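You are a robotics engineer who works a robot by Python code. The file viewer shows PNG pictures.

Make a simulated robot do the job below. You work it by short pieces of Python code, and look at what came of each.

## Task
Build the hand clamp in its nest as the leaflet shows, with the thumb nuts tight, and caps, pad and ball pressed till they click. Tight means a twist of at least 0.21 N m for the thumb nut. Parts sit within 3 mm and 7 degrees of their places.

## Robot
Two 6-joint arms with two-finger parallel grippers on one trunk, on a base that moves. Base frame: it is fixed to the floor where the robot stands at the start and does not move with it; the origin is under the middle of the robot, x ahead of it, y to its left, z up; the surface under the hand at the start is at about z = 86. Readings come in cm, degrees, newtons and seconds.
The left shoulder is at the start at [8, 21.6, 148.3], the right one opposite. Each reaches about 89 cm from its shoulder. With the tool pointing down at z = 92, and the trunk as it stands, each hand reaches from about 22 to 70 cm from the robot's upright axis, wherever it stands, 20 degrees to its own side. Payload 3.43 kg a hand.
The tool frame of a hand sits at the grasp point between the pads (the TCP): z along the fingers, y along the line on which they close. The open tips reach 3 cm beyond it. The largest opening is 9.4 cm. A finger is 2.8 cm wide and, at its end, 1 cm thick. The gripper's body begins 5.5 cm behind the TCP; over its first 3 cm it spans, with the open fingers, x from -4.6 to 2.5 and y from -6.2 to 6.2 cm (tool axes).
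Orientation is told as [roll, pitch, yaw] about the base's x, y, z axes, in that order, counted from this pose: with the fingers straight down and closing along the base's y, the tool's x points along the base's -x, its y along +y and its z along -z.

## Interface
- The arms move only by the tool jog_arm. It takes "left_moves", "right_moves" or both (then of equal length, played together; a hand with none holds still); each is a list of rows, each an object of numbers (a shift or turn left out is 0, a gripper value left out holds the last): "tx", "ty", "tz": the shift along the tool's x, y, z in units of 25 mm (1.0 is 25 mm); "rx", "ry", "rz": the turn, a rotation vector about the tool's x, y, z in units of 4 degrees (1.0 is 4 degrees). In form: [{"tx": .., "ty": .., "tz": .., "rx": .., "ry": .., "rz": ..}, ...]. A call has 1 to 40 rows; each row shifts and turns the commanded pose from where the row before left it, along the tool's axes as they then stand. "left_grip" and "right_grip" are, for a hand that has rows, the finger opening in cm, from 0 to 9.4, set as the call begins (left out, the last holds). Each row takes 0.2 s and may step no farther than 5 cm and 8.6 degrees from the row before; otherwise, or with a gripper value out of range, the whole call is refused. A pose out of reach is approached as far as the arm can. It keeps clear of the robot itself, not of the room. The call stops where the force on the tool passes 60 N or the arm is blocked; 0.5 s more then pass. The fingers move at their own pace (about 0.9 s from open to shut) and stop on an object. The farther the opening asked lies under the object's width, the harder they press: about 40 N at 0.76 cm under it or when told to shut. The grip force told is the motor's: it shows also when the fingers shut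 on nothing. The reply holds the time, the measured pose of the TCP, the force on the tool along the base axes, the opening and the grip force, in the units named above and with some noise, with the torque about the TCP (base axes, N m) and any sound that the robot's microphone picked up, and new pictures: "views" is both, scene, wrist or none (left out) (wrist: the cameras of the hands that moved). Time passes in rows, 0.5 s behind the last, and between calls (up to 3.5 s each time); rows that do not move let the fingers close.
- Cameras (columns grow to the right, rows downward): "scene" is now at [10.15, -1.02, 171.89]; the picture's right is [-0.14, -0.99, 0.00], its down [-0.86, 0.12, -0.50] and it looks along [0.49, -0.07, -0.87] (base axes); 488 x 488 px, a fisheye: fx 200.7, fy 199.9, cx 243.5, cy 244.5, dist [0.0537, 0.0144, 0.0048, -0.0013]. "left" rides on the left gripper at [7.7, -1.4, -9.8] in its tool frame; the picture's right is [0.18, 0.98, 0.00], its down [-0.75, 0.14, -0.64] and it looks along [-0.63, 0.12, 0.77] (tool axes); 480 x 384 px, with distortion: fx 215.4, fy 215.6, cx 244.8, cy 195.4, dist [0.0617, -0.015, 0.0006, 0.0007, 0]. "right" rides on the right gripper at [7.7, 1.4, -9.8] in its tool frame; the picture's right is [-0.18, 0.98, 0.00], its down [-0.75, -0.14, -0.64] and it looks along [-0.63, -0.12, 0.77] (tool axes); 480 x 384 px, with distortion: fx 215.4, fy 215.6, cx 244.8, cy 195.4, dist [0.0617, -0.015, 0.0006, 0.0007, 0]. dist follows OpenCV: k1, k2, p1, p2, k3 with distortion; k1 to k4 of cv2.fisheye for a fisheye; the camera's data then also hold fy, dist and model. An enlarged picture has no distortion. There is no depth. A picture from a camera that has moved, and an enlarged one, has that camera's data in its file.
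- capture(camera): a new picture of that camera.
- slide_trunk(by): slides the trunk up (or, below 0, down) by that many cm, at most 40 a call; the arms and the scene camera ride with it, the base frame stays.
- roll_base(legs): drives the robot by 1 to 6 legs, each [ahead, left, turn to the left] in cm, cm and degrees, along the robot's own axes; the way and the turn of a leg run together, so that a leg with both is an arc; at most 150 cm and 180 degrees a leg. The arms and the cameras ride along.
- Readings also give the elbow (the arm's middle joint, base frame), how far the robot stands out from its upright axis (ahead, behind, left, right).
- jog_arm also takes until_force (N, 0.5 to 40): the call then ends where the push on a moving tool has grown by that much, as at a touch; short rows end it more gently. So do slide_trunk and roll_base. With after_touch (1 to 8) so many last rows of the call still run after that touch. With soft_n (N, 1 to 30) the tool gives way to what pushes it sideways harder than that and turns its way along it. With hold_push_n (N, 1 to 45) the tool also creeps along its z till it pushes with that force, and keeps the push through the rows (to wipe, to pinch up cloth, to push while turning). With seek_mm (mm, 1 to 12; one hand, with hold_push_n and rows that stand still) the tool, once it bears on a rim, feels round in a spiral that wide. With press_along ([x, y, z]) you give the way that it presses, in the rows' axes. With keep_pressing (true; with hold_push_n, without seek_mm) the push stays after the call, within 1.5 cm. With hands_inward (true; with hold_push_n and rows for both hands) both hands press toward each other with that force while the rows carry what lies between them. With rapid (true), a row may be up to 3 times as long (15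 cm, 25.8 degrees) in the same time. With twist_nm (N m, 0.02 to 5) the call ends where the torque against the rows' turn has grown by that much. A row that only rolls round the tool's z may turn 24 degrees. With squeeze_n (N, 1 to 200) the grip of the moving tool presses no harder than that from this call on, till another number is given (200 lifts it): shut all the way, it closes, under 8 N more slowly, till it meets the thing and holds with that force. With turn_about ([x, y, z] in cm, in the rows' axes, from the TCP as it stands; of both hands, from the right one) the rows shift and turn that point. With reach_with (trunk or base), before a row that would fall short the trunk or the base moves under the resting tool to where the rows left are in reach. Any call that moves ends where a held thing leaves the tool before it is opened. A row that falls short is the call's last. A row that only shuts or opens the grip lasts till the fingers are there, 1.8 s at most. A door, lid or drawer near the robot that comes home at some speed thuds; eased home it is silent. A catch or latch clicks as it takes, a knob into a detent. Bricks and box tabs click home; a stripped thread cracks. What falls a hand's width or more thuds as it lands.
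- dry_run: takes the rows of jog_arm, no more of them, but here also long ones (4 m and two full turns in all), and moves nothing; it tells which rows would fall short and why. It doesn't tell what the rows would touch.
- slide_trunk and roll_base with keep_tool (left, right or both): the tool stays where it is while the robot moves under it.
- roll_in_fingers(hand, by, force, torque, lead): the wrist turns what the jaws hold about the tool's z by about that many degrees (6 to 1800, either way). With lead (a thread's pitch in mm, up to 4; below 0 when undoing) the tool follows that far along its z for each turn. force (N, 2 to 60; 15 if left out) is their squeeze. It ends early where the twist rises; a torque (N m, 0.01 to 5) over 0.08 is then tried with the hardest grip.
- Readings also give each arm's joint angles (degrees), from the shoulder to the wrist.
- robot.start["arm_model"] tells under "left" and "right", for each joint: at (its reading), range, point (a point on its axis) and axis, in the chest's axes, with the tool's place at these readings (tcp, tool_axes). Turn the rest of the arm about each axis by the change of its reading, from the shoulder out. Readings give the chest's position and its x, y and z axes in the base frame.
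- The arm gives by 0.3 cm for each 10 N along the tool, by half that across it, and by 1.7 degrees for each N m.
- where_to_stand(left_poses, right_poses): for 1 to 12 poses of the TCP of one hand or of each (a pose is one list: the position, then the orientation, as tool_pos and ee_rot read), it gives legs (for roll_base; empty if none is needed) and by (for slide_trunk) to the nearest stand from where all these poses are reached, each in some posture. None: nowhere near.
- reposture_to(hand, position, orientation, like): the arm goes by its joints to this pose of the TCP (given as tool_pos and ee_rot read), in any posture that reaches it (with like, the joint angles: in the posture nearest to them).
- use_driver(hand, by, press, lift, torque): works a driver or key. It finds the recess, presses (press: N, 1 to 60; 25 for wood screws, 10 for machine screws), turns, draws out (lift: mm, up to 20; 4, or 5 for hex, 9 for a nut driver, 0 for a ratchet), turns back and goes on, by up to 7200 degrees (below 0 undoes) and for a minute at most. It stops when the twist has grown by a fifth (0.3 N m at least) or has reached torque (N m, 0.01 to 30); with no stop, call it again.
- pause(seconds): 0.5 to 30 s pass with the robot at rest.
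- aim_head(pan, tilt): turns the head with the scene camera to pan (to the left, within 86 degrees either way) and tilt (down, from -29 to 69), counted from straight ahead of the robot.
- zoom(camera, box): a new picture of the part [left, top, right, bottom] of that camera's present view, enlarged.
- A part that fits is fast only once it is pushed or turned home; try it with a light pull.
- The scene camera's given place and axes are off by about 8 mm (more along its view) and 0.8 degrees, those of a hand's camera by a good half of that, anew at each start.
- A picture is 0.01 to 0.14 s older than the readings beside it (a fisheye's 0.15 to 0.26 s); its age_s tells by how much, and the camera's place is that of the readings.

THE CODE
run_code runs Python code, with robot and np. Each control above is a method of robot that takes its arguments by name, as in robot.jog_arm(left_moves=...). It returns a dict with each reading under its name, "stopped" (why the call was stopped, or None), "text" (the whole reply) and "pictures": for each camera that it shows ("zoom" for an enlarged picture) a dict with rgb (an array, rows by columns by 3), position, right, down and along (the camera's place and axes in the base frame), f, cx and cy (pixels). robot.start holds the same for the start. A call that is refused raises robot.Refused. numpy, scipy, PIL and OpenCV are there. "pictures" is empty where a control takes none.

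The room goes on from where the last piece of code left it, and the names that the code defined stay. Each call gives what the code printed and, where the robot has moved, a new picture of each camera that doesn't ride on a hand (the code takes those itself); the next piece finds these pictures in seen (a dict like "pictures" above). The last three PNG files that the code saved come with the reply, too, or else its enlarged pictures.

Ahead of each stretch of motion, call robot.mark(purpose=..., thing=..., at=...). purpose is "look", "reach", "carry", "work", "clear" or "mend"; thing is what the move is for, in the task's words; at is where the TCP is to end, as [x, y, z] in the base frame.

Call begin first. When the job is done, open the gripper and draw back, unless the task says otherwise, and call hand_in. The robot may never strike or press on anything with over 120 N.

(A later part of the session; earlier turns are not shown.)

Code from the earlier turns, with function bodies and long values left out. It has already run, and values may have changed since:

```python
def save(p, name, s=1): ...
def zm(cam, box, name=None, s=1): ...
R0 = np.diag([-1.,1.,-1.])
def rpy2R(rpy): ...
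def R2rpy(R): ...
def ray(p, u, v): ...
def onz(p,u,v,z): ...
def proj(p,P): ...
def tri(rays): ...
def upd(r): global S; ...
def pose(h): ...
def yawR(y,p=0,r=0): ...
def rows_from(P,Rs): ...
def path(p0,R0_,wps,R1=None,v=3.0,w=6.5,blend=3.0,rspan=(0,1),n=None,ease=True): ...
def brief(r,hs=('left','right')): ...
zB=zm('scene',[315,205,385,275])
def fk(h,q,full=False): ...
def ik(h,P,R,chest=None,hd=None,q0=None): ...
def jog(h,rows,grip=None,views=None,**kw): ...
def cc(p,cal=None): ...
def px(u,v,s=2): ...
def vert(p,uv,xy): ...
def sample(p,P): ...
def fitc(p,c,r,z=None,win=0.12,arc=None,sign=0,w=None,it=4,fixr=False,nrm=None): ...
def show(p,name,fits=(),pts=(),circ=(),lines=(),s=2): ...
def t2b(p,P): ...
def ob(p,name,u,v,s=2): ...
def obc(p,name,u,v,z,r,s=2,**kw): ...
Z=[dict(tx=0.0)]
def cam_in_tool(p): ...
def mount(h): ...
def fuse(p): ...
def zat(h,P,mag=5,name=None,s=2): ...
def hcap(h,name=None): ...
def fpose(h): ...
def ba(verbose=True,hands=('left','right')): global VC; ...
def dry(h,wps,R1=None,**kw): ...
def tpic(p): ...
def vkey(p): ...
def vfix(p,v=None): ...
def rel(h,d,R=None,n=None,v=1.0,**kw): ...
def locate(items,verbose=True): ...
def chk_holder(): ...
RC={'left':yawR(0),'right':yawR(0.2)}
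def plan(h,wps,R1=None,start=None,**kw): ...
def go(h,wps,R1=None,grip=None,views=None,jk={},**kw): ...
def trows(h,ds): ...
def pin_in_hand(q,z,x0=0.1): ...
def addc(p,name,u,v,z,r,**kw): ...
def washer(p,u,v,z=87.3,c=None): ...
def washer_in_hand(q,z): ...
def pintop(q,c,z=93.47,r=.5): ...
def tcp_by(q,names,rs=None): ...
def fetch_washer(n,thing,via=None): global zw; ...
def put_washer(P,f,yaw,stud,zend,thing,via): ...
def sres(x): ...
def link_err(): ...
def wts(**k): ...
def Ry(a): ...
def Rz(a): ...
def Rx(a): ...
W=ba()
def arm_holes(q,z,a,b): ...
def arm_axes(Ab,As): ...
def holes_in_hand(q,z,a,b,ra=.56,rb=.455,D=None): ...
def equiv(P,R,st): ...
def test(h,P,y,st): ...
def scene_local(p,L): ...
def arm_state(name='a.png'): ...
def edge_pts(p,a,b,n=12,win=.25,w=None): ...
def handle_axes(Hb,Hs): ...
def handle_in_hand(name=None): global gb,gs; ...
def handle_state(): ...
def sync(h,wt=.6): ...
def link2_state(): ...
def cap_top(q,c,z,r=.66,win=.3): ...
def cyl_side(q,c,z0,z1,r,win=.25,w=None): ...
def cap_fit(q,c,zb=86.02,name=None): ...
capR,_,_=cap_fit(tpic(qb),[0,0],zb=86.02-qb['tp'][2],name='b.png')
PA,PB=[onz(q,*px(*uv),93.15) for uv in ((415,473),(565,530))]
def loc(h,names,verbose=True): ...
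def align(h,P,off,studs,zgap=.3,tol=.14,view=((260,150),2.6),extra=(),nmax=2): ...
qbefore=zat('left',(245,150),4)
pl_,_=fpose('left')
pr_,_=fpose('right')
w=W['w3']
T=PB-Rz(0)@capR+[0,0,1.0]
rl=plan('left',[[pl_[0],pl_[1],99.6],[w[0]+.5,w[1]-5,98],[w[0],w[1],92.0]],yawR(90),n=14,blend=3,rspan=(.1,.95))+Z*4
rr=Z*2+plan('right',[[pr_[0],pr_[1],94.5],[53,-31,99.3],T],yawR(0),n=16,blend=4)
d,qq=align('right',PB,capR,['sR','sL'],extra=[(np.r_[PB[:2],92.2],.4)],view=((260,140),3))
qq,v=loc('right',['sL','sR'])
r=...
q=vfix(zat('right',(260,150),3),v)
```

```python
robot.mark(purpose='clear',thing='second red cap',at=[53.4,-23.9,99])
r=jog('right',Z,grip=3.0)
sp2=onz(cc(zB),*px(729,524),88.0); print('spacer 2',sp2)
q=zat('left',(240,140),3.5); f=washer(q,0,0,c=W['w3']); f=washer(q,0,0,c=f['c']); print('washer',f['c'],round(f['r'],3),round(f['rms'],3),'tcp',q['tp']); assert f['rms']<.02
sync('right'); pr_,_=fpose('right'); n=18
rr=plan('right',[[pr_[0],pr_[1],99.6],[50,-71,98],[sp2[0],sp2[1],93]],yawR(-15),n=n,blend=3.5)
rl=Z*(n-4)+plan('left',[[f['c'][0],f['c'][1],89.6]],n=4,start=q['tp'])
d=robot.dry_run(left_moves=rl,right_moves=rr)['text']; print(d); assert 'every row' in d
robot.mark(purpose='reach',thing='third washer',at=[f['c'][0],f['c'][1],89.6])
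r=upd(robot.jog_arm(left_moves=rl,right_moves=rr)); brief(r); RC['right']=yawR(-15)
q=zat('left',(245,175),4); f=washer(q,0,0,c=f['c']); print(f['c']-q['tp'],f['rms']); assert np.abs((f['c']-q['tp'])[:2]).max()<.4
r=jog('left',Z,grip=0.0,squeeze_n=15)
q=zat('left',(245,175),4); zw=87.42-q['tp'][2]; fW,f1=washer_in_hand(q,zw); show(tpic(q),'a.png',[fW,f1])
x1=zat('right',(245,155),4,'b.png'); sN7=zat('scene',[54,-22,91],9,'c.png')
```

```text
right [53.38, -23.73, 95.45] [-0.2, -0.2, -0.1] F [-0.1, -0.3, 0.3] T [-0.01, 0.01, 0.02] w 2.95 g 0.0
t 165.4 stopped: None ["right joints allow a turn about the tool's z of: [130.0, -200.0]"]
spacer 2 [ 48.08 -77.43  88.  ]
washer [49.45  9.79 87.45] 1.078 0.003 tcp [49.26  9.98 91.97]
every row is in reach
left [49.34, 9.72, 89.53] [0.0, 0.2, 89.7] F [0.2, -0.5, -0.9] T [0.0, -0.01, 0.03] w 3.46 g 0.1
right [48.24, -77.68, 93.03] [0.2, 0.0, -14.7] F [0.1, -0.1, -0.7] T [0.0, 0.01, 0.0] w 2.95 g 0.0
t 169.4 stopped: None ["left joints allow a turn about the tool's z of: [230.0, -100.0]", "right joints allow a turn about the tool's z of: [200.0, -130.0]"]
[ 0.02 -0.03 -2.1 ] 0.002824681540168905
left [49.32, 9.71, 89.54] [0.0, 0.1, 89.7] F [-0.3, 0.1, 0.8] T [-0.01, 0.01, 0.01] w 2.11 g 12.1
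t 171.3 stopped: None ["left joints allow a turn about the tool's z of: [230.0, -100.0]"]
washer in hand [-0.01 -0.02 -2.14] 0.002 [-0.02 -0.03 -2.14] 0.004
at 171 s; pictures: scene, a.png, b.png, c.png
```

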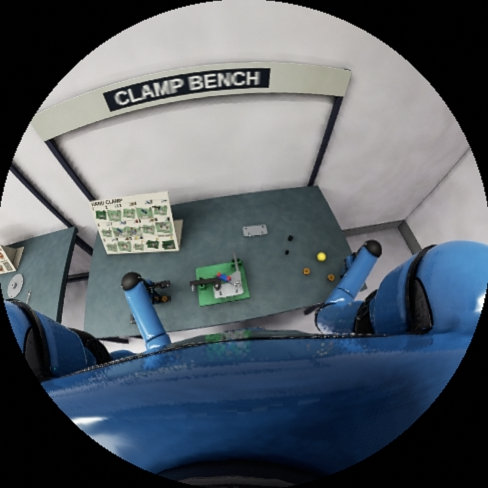

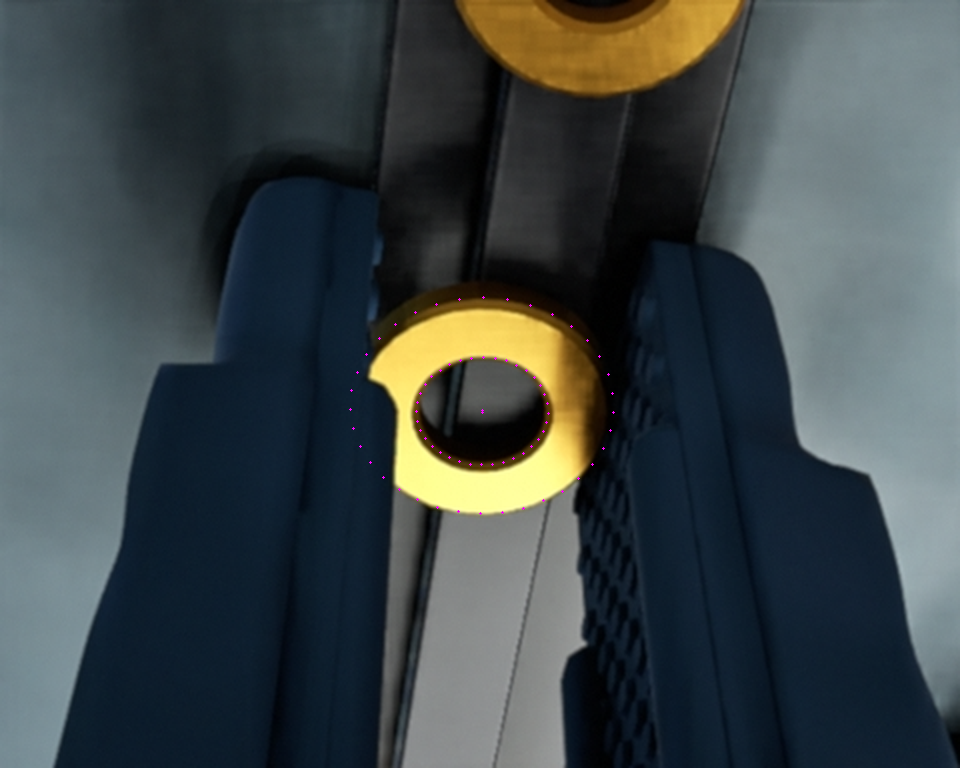

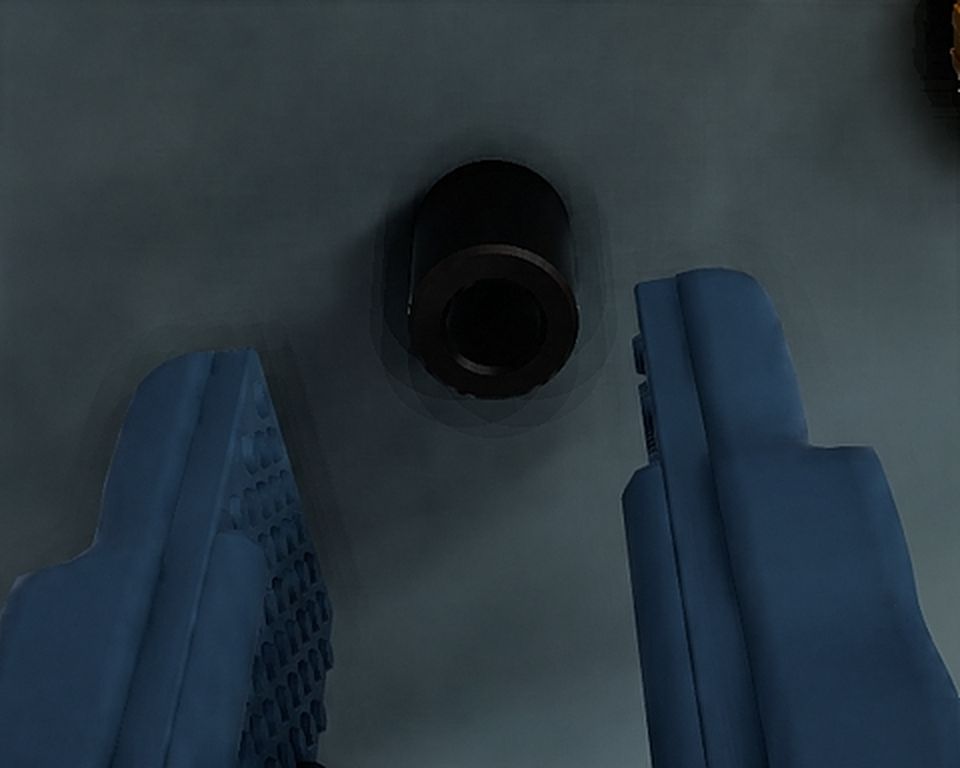

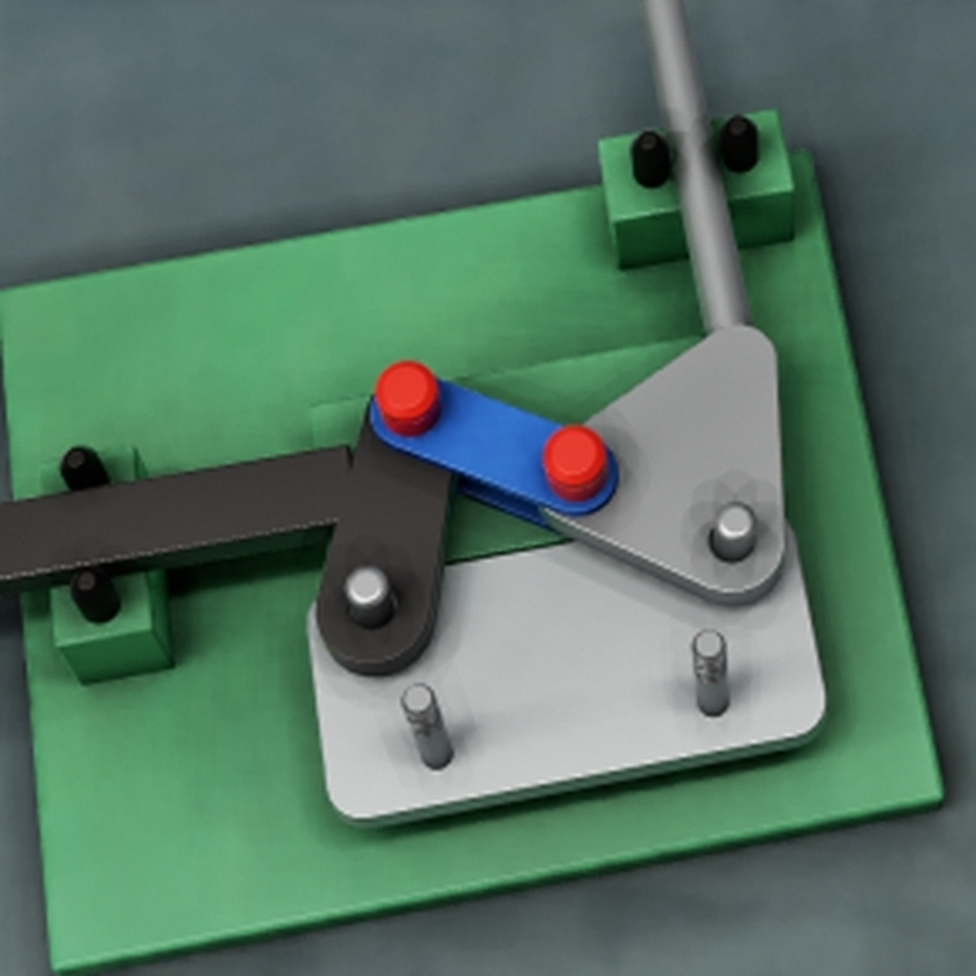

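```python
q=scene_local(sN7,dict(sL=(419,698),sR=(708,643),pa1=(88,579),pa2=(76,454),pb1=(650,139),pb2=(739,124)))
PL,PR=[onz(q,*px(*uv),93.42) for uv in ((367,581),(736,517))]; print(PL,PR)
def put_washer2(P,f,yaw,studs,zend,thing,via):
    off=f['c']-[0,0,.4]; T=P-Rz(yaw)@off+[0,0,1.0]
    robot.mark(purpose='carry',thing=thing,at=[T[0],T[1],zend]); sync('left'); p,_=fpose('left')
    go('left',[[p[0],p[1],95]]+via+[T],yawR(yaw),v=4.2,w=8.4,blend=4,rspan=(.05,.92))
    d,qq=align('left',P,off,studs,tol=.15,view=((245,150),3))
    gap=-d[2]; dz=qq['tp'][2]-zend-gap-.5
    r=jog('left',trows('left',[[d[0]*.8,d[1]*.8,-(gap-.1)/2],[0,0,-(gap-.1)/2]]+[[0,0,-.2]]*3+[[0,0,-dz/3]]*3),until_force=4)
    q=zat('left',(245,160),3,'b.png'); print(q['tp']); return r
r=put_washer2(PR,fW,20,['sR','sL'],94.95,'third washer',[[51.5,-12,99.6],[51.6,-25.5,99.6]])
```

```text
res [0.04 0.03 0.02 0.04 0.02 0.01]
[ 50.96 -18.78  93.42] [ 51.27 -27.57  93.42]
left [51.1, -27.63, 96.97] [-0.1, 0.0, 19.9] F [-0.4, -0.4, 0.3] T [-0.02, 0.03, -0.01] w 2.11 g 12.2
t 175.1 stopped: None ["left joints allow a turn about the tool's z of: [230.0, -110.0]"]
   sR [-0.04 -0.07  0.  ] 0.006   sL [-0.04 -0.07  0.  ] 0.002  used 2
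tcp [ 51.15 -27.59  97.04] d [ 0.11  0.05 -1.07]
left [51.47, -27.48, 95.9] [0.0, 0.0, 19.9] F [-0.3, -0.7, -0.4] T [0.01, 0.02, -0.02] w 2.11 g 11.9
t 176.6 stopped: stopped in row 5 (left hand): the force on the tool changed by as much as was asked; the commanded pose now lies on the row's line, as far along as the tool got ["left joints allow a turn about the tool's z of: [230.0, -110.0]", "stopped in row 5 (left hand): the force on the tool changed by as much as was asked; the commanded pose now lies on the row's line, as far along as the tool got"]
[ 51.45 -27.53  95.97]
at 177 s; pictures: scene, a.png, b.png
```

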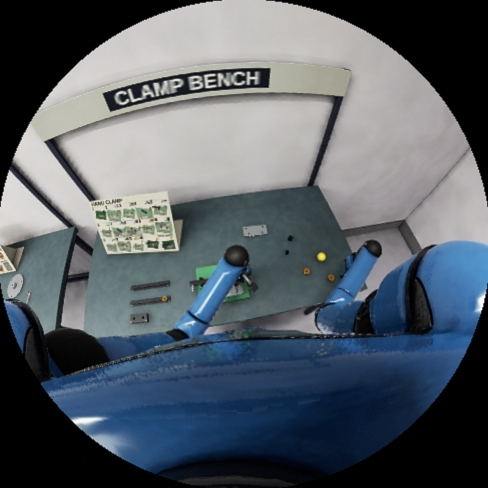

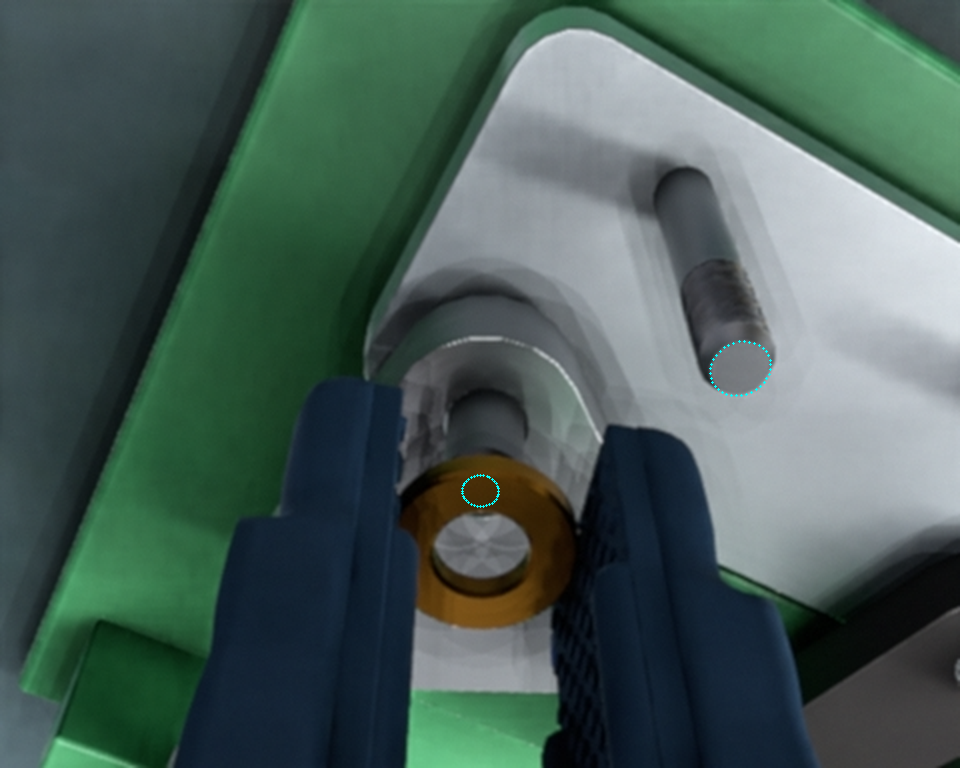

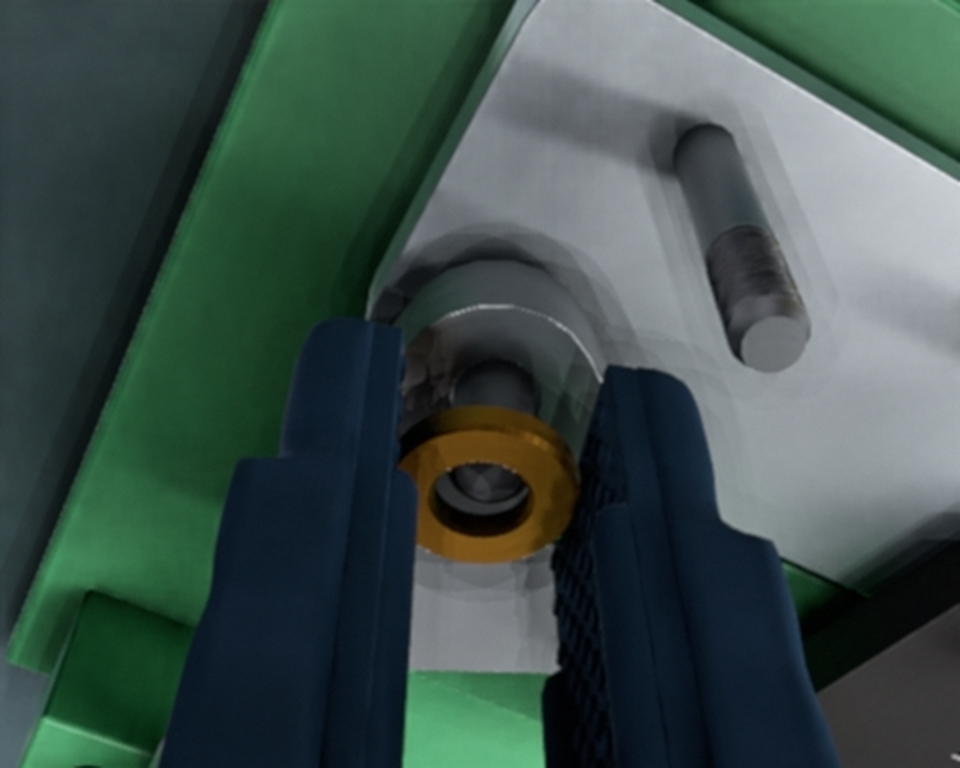

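```python
qq,v=loc('left',['sR','sL']); q=zat('left',(245,172),6); t=tpic(q); print(qq['tp'],PR-(qq['tp']+qq['tR']@R0@fW['c']))
best=[]
for a in range(-20,21,4):
    nrm=Ry(a)@[0,0,1.]; c0=fW['c']-[0,0,.2]+.2*nrm
    f1=fitc(t,c0,1.08,nrm=nrm if a else None,win=.12,w=(1,.3,-1.3),sign=-1,fixr=True,arc=None); f2=fitc(t,c0,.56,nrm=nrm if a else None,win=.1,w=(1,.3,-1.3),sign=1,fixr=True)
    print(a,f1['c'],round(f1['rms'],3),f2['c'],round(f2['rms'],3))
show(vfix(q,v),'a.png',circ=[(PR,.35),(np.r_[PR[:2],91.8],.5)]);
```

```text
sR [0.07 0.07 0.  ] 0.006   sL [0.08 0.09 0.  ] 0.002  used 2
[ 51.39 -27.57  95.92] [-0.12  0.02 -0.36]
-20 [ 0.03  0.01 -2.12] 0.029 [-0.05 -0.06 -2.15] 0.019
-16 [ 0.04  0.01 -2.12] 0.029 [-0.05 -0.05 -2.15] 0.023
-12 [ 0.01 -0.05 -2.13] 0.022 [-0.03 -0.06 -2.14] 0.018
-8 [-0.01 -0.05 -2.14] 0.021 [ 0.13 -0.01 -2.12] 0.017
-4 [-0.05 -0.04 -2.15] 0.026 [ 0.11 -0.02 -2.14] 0.024
0 [-0.09 -0.03 -2.14] 0.015 [ 0.1  -0.02 -2.14] 0.018
4 [-0.05 -0.01 -2.14] 0.036 [ 0.09 -0.02 -2.15] 0.01
8 [ 0.02 -0.02 -2.15] 0.017 [ 0.1  -0.04 -2.16] 0.018
12 [ 0.1  -0.03 -2.16] 0.014 [ 0.04 -0.03 -2.15] 0.014
16 [ 0.01  0.02 -2.14] 0.029 [ 0.   -0.02 -2.14] 0.014
20 [-0.08  0.04 -2.1 ] 0.026 [-0.05 -0.01 -2.11] 0.021
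at 177 s; pictures: a.png
```

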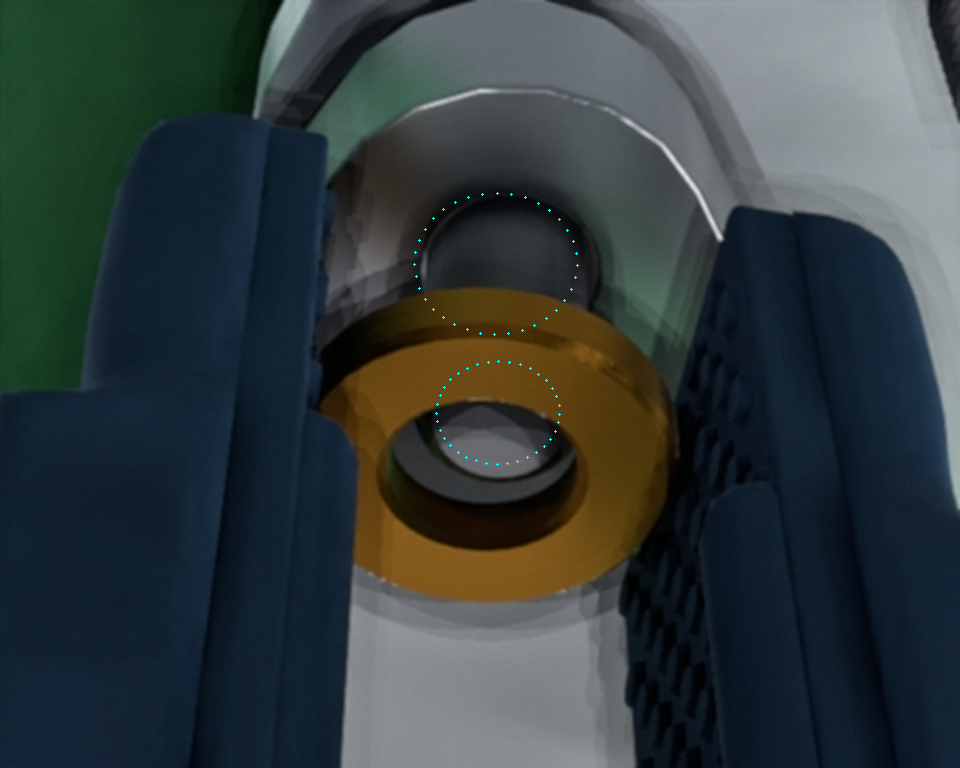

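```python
PR=np.array([51.31,-27.49,93.42]); aim=PR+Rz(20)@[-.07,0,0]
robot.mark(purpose='mend',thing='third washer',at=[aim[0],aim[1],94.95])
d=aim-qq['tp']
r=jog('left',trows('left',[[d[0]*.8,d[1]*.8,.2]]))
qq,v=loc('left',['sR','sL']); d=aim-qq['tp']; print(qq['tp'],Rz(-20)@d)
show(vfix(zat('left',(245,172),6),v),'a.png',circ=[(PR,.35),(np.r_[PR[:2],91.8],.5)]);
```

```text
left [51.29, -27.56, 95.98] [0.1, 0.0, 19.9] F [0.1, -0.6, 0.1] T [0.01, 0.01, 0.0] w 2.11 g 12.1
t 177.3 stopped: None ["left joints allow a turn about the tool's z of: [230.0, -110.0]"]
   sR [-0.01 -0.02  0.  ] 0.006   sL [ 0.   -0.03  0.  ] 0.002  used 2
[ 51.29 -27.57  96.12] [-0.03  0.07 -2.7 ]
at 177 s; pictures: scene, a.png
```

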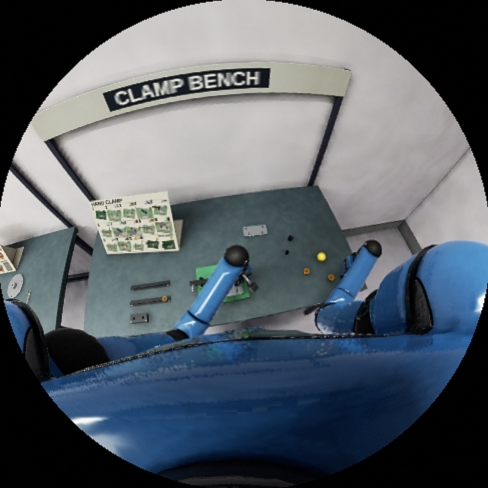

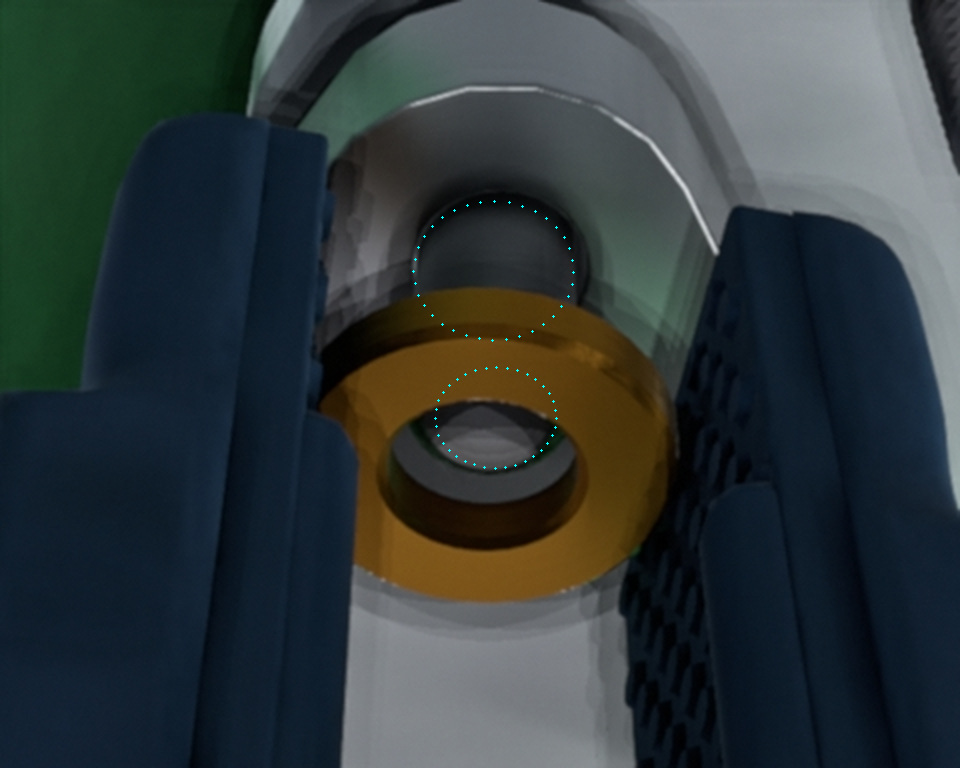

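```python
r=jog('left',trows('left',[[-.04,.04,-.12]]+[[0,0,-.12]]*9),until_force=5)
qq,v=loc('left',['sR','sL']); print(qq['tp'])
show(vfix(zat('left',(245,172),5),v),'a.png',circ=[(PR,.35)]);
```

```text
left [51.2, -27.47, 94.79] [0.1, -0.3, 19.9] F [-0.1, 0.5, 0.5] T [0.01, 0.03, 0.0] w 2.11 g 12.1
t 180.0 stopped: None ["left joints allow a turn about the tool's z of: [230.0, -110.0]"]
   sR [-0.05 -0.03  0.  ] 0.006   sL [-0.04 -0.03  0.  ] 0.002  used 2
[ 51.21 -27.44  94.93]
at 180 s; pictures: scene, a.png
```

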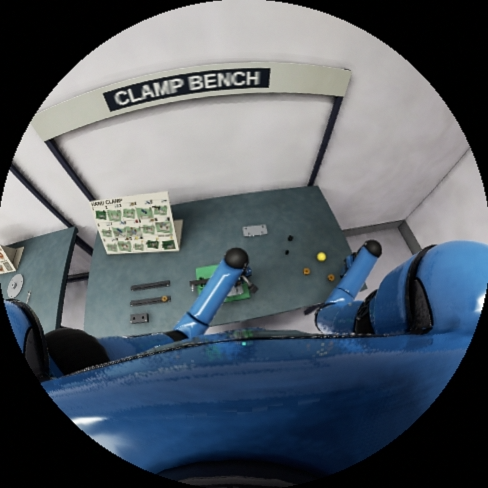

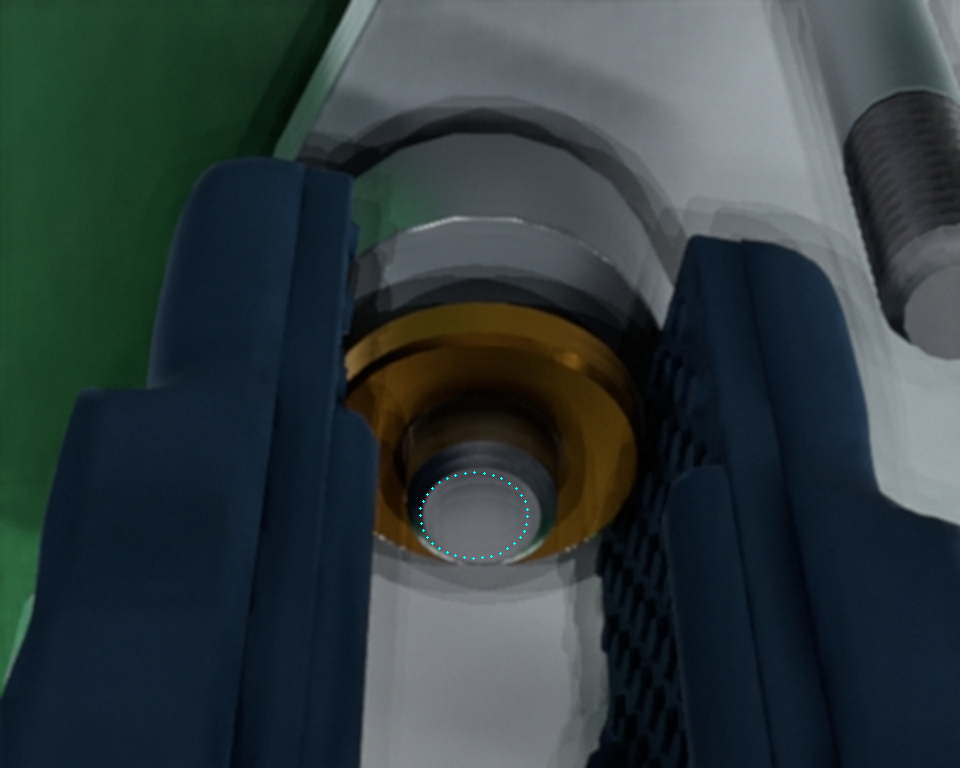

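```python
robot.mark(purpose='clear',thing='third washer',at=[51.2,-27.5,99.5])
r=jog('left',Z,grip=3.2)
q=zat('left',(245,172),5,'b.png')
sync('left')
fW=fetch_washer('w4','fourth washer')
sN8=zat('scene',[54,-22,91],9,'c.png')
```

```text
left [51.25, -27.4, 95.04] [0.1, -0.3, 19.9] F [0.8, -0.6, -0.6] T [-0.03, 0.01, 0.03] w 3.21 g 0.1
t 180.9 stopped: None ["left joints allow a turn about the tool's z of: [230.0, -110.0]"]
left [49.44, 5.8, 91.83] [0.1, 0.2, 89.9] F [-0.1, 0.2, 0.8] T [-0.01, -0.01, 0.01] w 3.56 g 0.1
t 184.0 stopped: None ["left joints allow a turn about the tool's z of: [240.0, -100.0]"]
washer [49.35  5.76 87.45] 1.076 0.003 tcp [49.43  5.83 91.87]
left [49.21, 5.78, 89.47] [0.2, 0.2, 89.9] F [-0.1, -0.5, 0.7] T [-0.01, -0.04, 0.0] w 3.56 g 0.1
t 185.0 stopped: None ["left joints allow a turn about the tool's z of: [240.0, -100.0]"]
left [49.22, 5.76, 89.48] [0.2, 0.1, 89.9] F [0.2, -0.2, 0.2] T [0.02, -0.01, 0.0] w 2.1 g 12.2
t 187.3 stopped: None ["left joints allow a turn about the tool's z of: [240.0, -100.0]"]
washer in hand [ 0.06 -0.   -2.08] 0.004 [ 0.05 -0.04 -2.08] 0.004
at 187 s; pictures: scene, b.png, a.png, c.png
```

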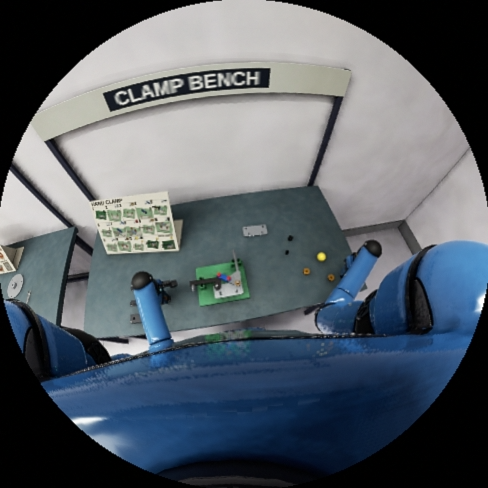

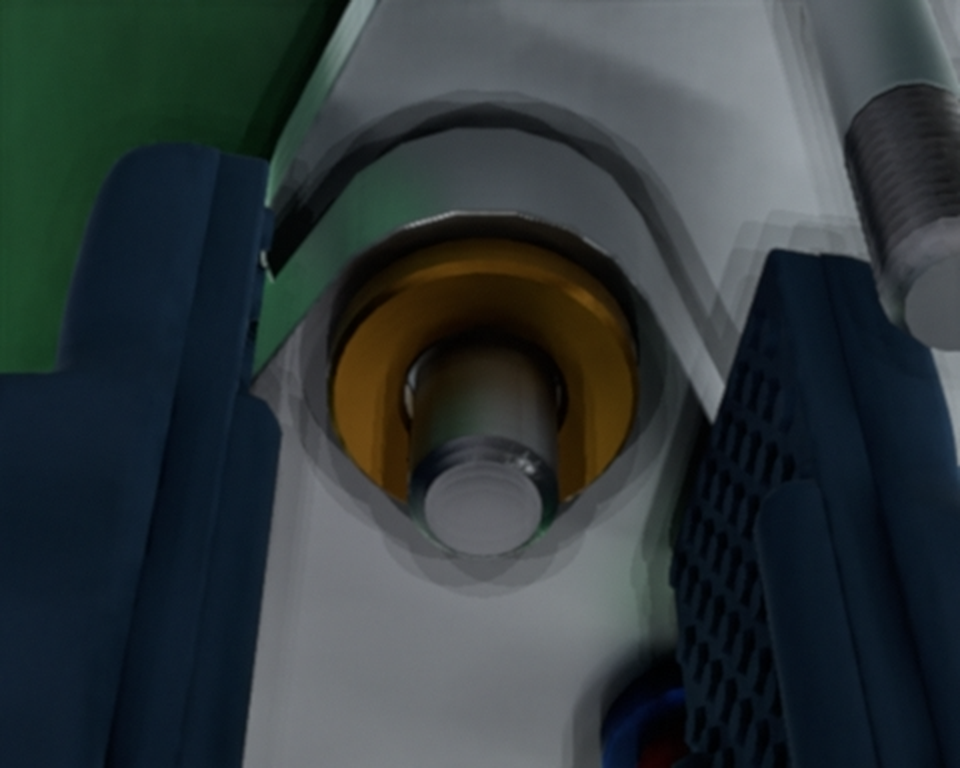

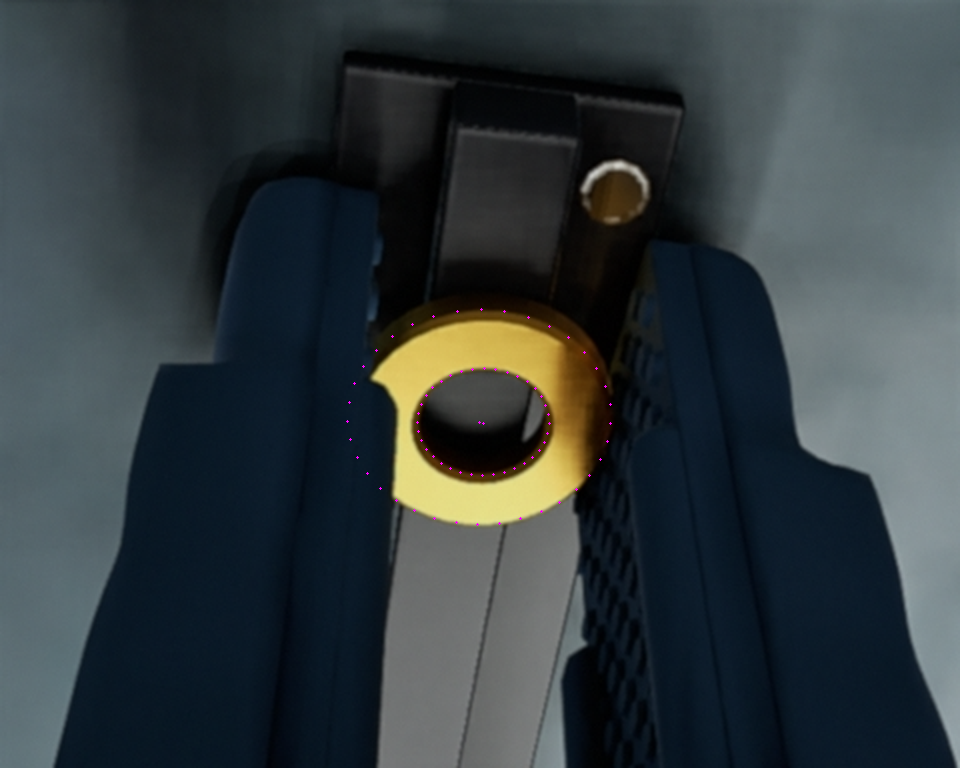

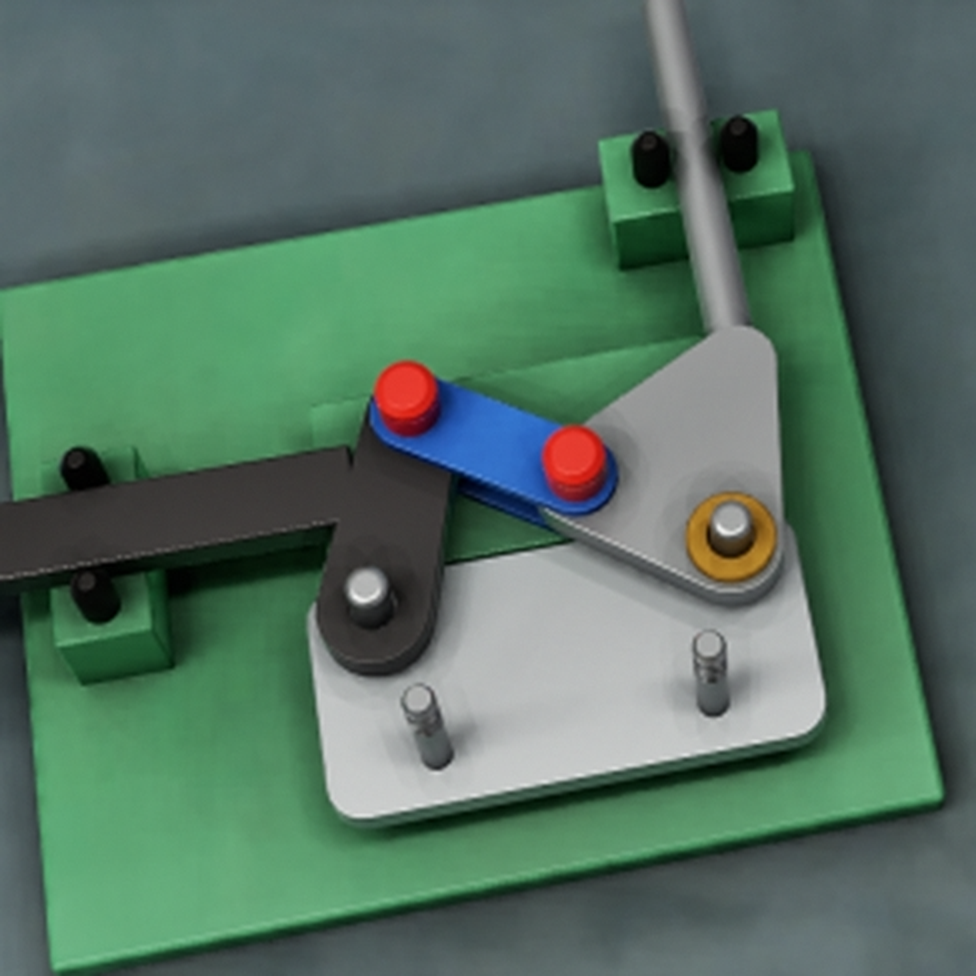

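```python
def settle_over(h,P,off,studs,gap=.3,tol=.11,**kw):
    """from the hover: sink to gap over P while trimming; trim once more only if needed"""
    qq,v=loc(h,studs); d=P-(qq['tp']+qq['tR']@R0@off); print('hover d',d)
    jog(h,trows(h,[[d[0]*.45,d[1]*.45,(d[2]+gap)/2]]*2))
    return align(h,P,off,studs,zgap=gap,tol=tol,**kw)
off=fW['c']-[0,0,.4]; yaw=35; T=PL-Rz(yaw)@off+[0,0,1.2]
robot.mark(purpose='carry',thing='fourth washer',at=[T[0],T[1],94.95]); sync('left'); p,_=fpose('left')
r=go('left',[[p[0],p[1],95],[51,-14,98.8],T],yawR(yaw),v=4.0,w=8.4,blend=4,rspan=(.05,.92))
d,qq=settle_over('left',PL,off,['sL','sR'],tol=.13,view=((245,160),4.5),extra=[(np.r_[PL[:2],91.8],.5)])
```

```text
left [50.73, -18.7, 97.14] [0.0, -0.1, 34.7] F [0.4, 0.1, 0.7] T [0.01, 0.01, -0.01] w 2.1 g 11.8
t 190.5 stopped: None ["left joints allow a turn about the tool's z of: [230.0, -100.0]"]
   sL [0.02 0.   0.  ] 0.006   sR [0.01 0.02 0.  ] 0.003  used 2
hover d [ 0.14 -0.05 -1.37]
left [51.0, -18.83, 96.14] [0.1, 0.0, 34.7] F [0.7, 0.3, -0.3] T [-0.02, 0.03, 0.0] w 2.1 g 12.0
t 191.4 stopped: None ["left joints allow a turn about the tool's z of: [230.0, -100.0]"]
   sL [0.07 0.02 0.  ] 0.006   sR [0.06 0.01 0.  ] 0.002  used 2
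tcp [ 51.   -18.83  96.18] d [-0.09  0.02 -0.28]
at 191 s; pictures: scene, a.png
```

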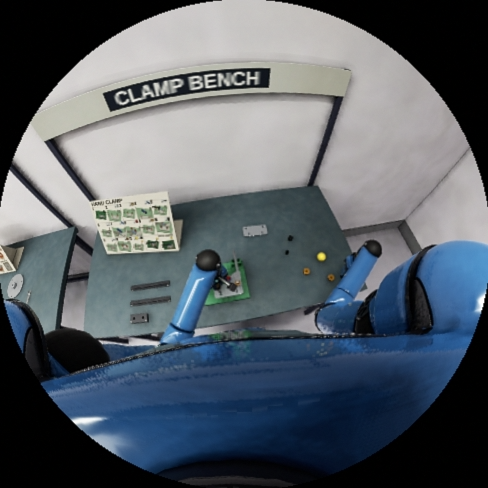

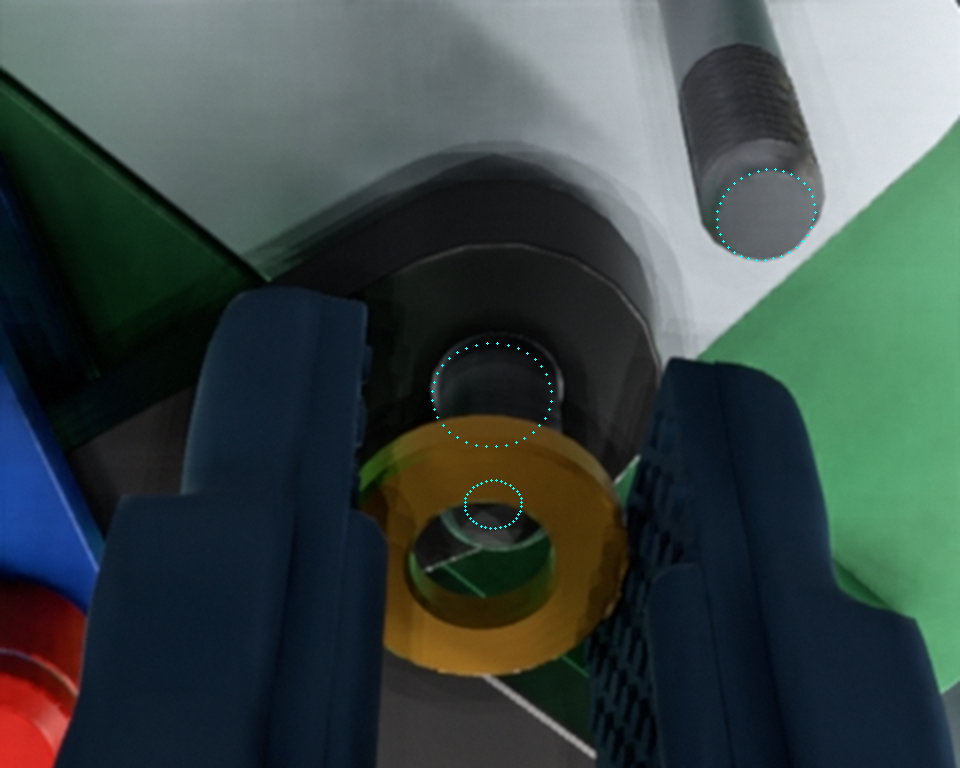

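```python
r=jog('left',trows('left',[[-.07,.04,-.12]]+[[0,0,-.15]]*7),until_force=4)
q=zat('left',(245,165),4.5,'a.png'); print(q['tp'])
if r['stopped'] is None or q['tp'][2]<95.1:
    robot.mark(purpose='clear',thing='fourth washer',at=[43,8,99.5])
    r=jog('left',Z,grip=3.2); q=zat('left',(245,165),4.5,'b.png')
def spacer_fit(q,c,zb=86.02,name=None,H=1.95,r=.8):
    a=np.degrees(np.arctan2(*(np.array(c)[:2]-cc(q)['position'][:2])[::-1]))
    f0=fitc(q,np.r_[c[:2],zb+.04],r,arc=(a+120,a+240),win=.2,sign=1,fixr=True); f1=fitc(q,np.r_[c[:2],zb+H-.04],r,arc=(a-70,a+70),win=.2,sign=1,fixr=True)
    print('spacer',f0['c'],round(f0['rms'],3),f1['c'],round(f1['rms'],3))
    if name: show(q,name,[f0,f1])
    return np.r_[(f0['c']+f1['c'])[:2]/2,zb]
c=onz(cc(x1),*px(493,325),87.97); print(c,[onz(cc(x1),*px(*uv),87.9) for uv in ((408,325),(579,320))])
sp2=spacer_fit(x1,c,name='c.png'); print(x1['tp'])
```

```text
left [50.94, -19.0, 95.75] [0.2, 0.1, 34.8] F [0.5, 0.1, -0.3] T [-0.01, 0.02, -0.02] w 2.1 g 11.7
t 192.8 stopped: stopped in row 4 (left hand): the force on the tool changed by as much as was asked; the commanded pose now lies on the row's line, as far along as the tool got ["left joints allow a turn about the tool's z of: [230.0, -100.0]", "stopped in row 4 (left hand): the force on the tool changed by as much as was asked; the commanded pose now lies on the row's line, as far along as the tool got"]
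[ 50.95 -18.91  95.74]
[ 47.97 -77.31  87.97] [array([ 47.66, -78.05,  87.9 ]), array([ 48.3 , -76.57,  87.9 ])]
spacer [ 47.96 -77.31  86.06] 0.002 [ 47.98 -77.31  87.93] 0.002
[ 48.12 -77.59  92.98]
at 193 s; pictures: scene, a.png, c.png
```

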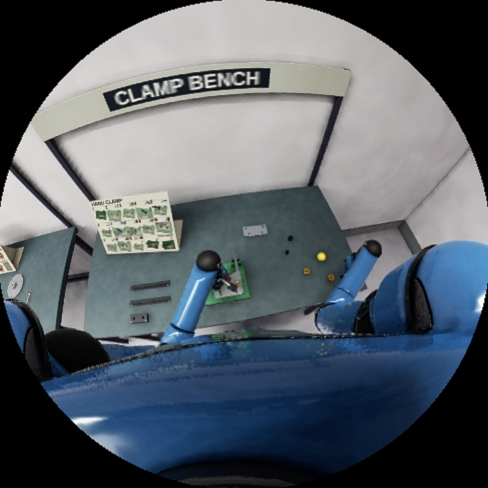

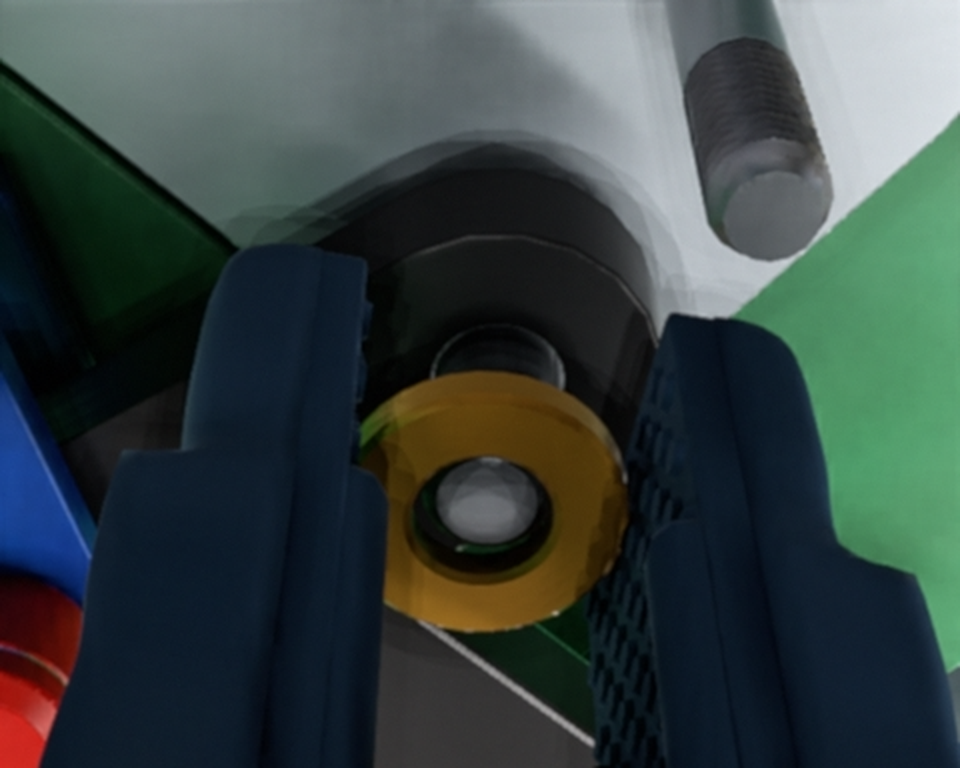

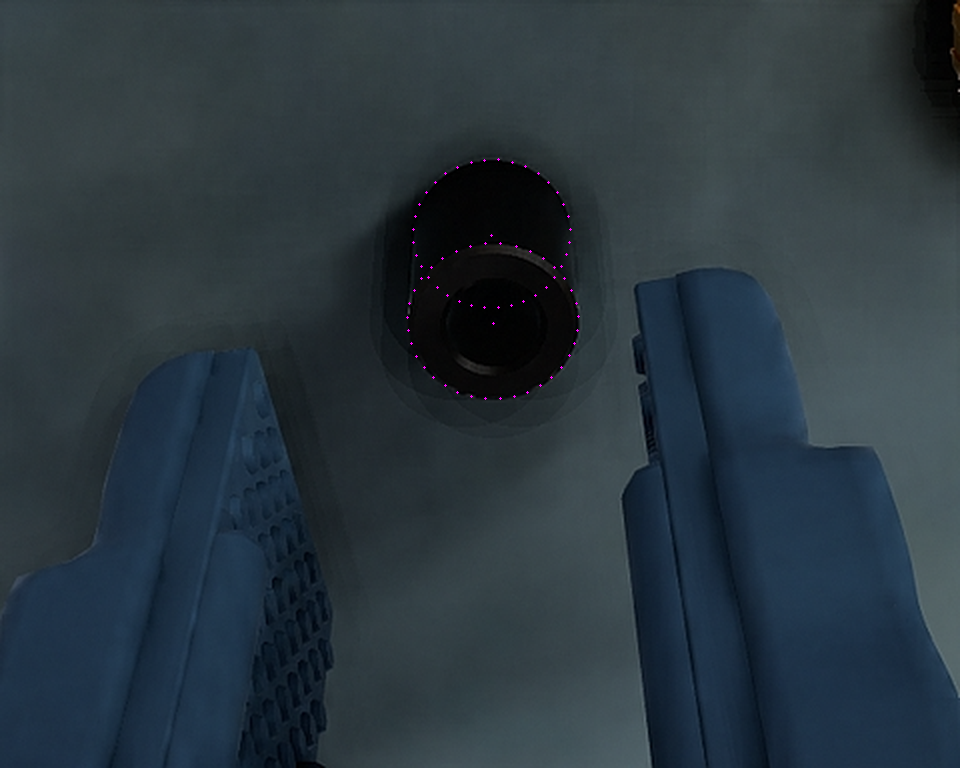

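```python
robot.mark(purpose='carry',thing='fourth washer',at=[50.9,-18.8,94.95])
r=jog('left',trows('left',[[-.07,.1,0]]+[[0,0,-.14]]*6),until_force=6)
q=zat('left',(245,165),4.5,'a.png'); print(q['tp'])
if q['tp'][2]<95.2:
    robot.mark(purpose='clear',thing='fourth washer',at=[43,8,99.5])
    r=jog('left',Z,grip=3.2); q=zat('left',(245,165),4.5,'b.png')
```

```text
left [50.81, -18.9, 94.77] [0.0, -0.3, 34.8] F [0.4, 0.5, -1.0] T [-0.01, 0.01, -0.01] w 2.1 g 12.8
t 194.7 stopped: None ["left joints allow a turn about the tool's z of: [230.0, -100.0]"]
[ 50.85 -18.88  94.87]
left [50.82, -18.91, 94.76] [0.0, -0.3, 34.8] F [0.1, -0.9, -0.4] T [-0.02, 0.02, 0.02] w 3.23 g 0.1
t 195.4 stopped: None ["left joints allow a turn about the tool's z of: [230.0, -100.0]"]
at 195 s; pictures: scene, a.png, b.png
```

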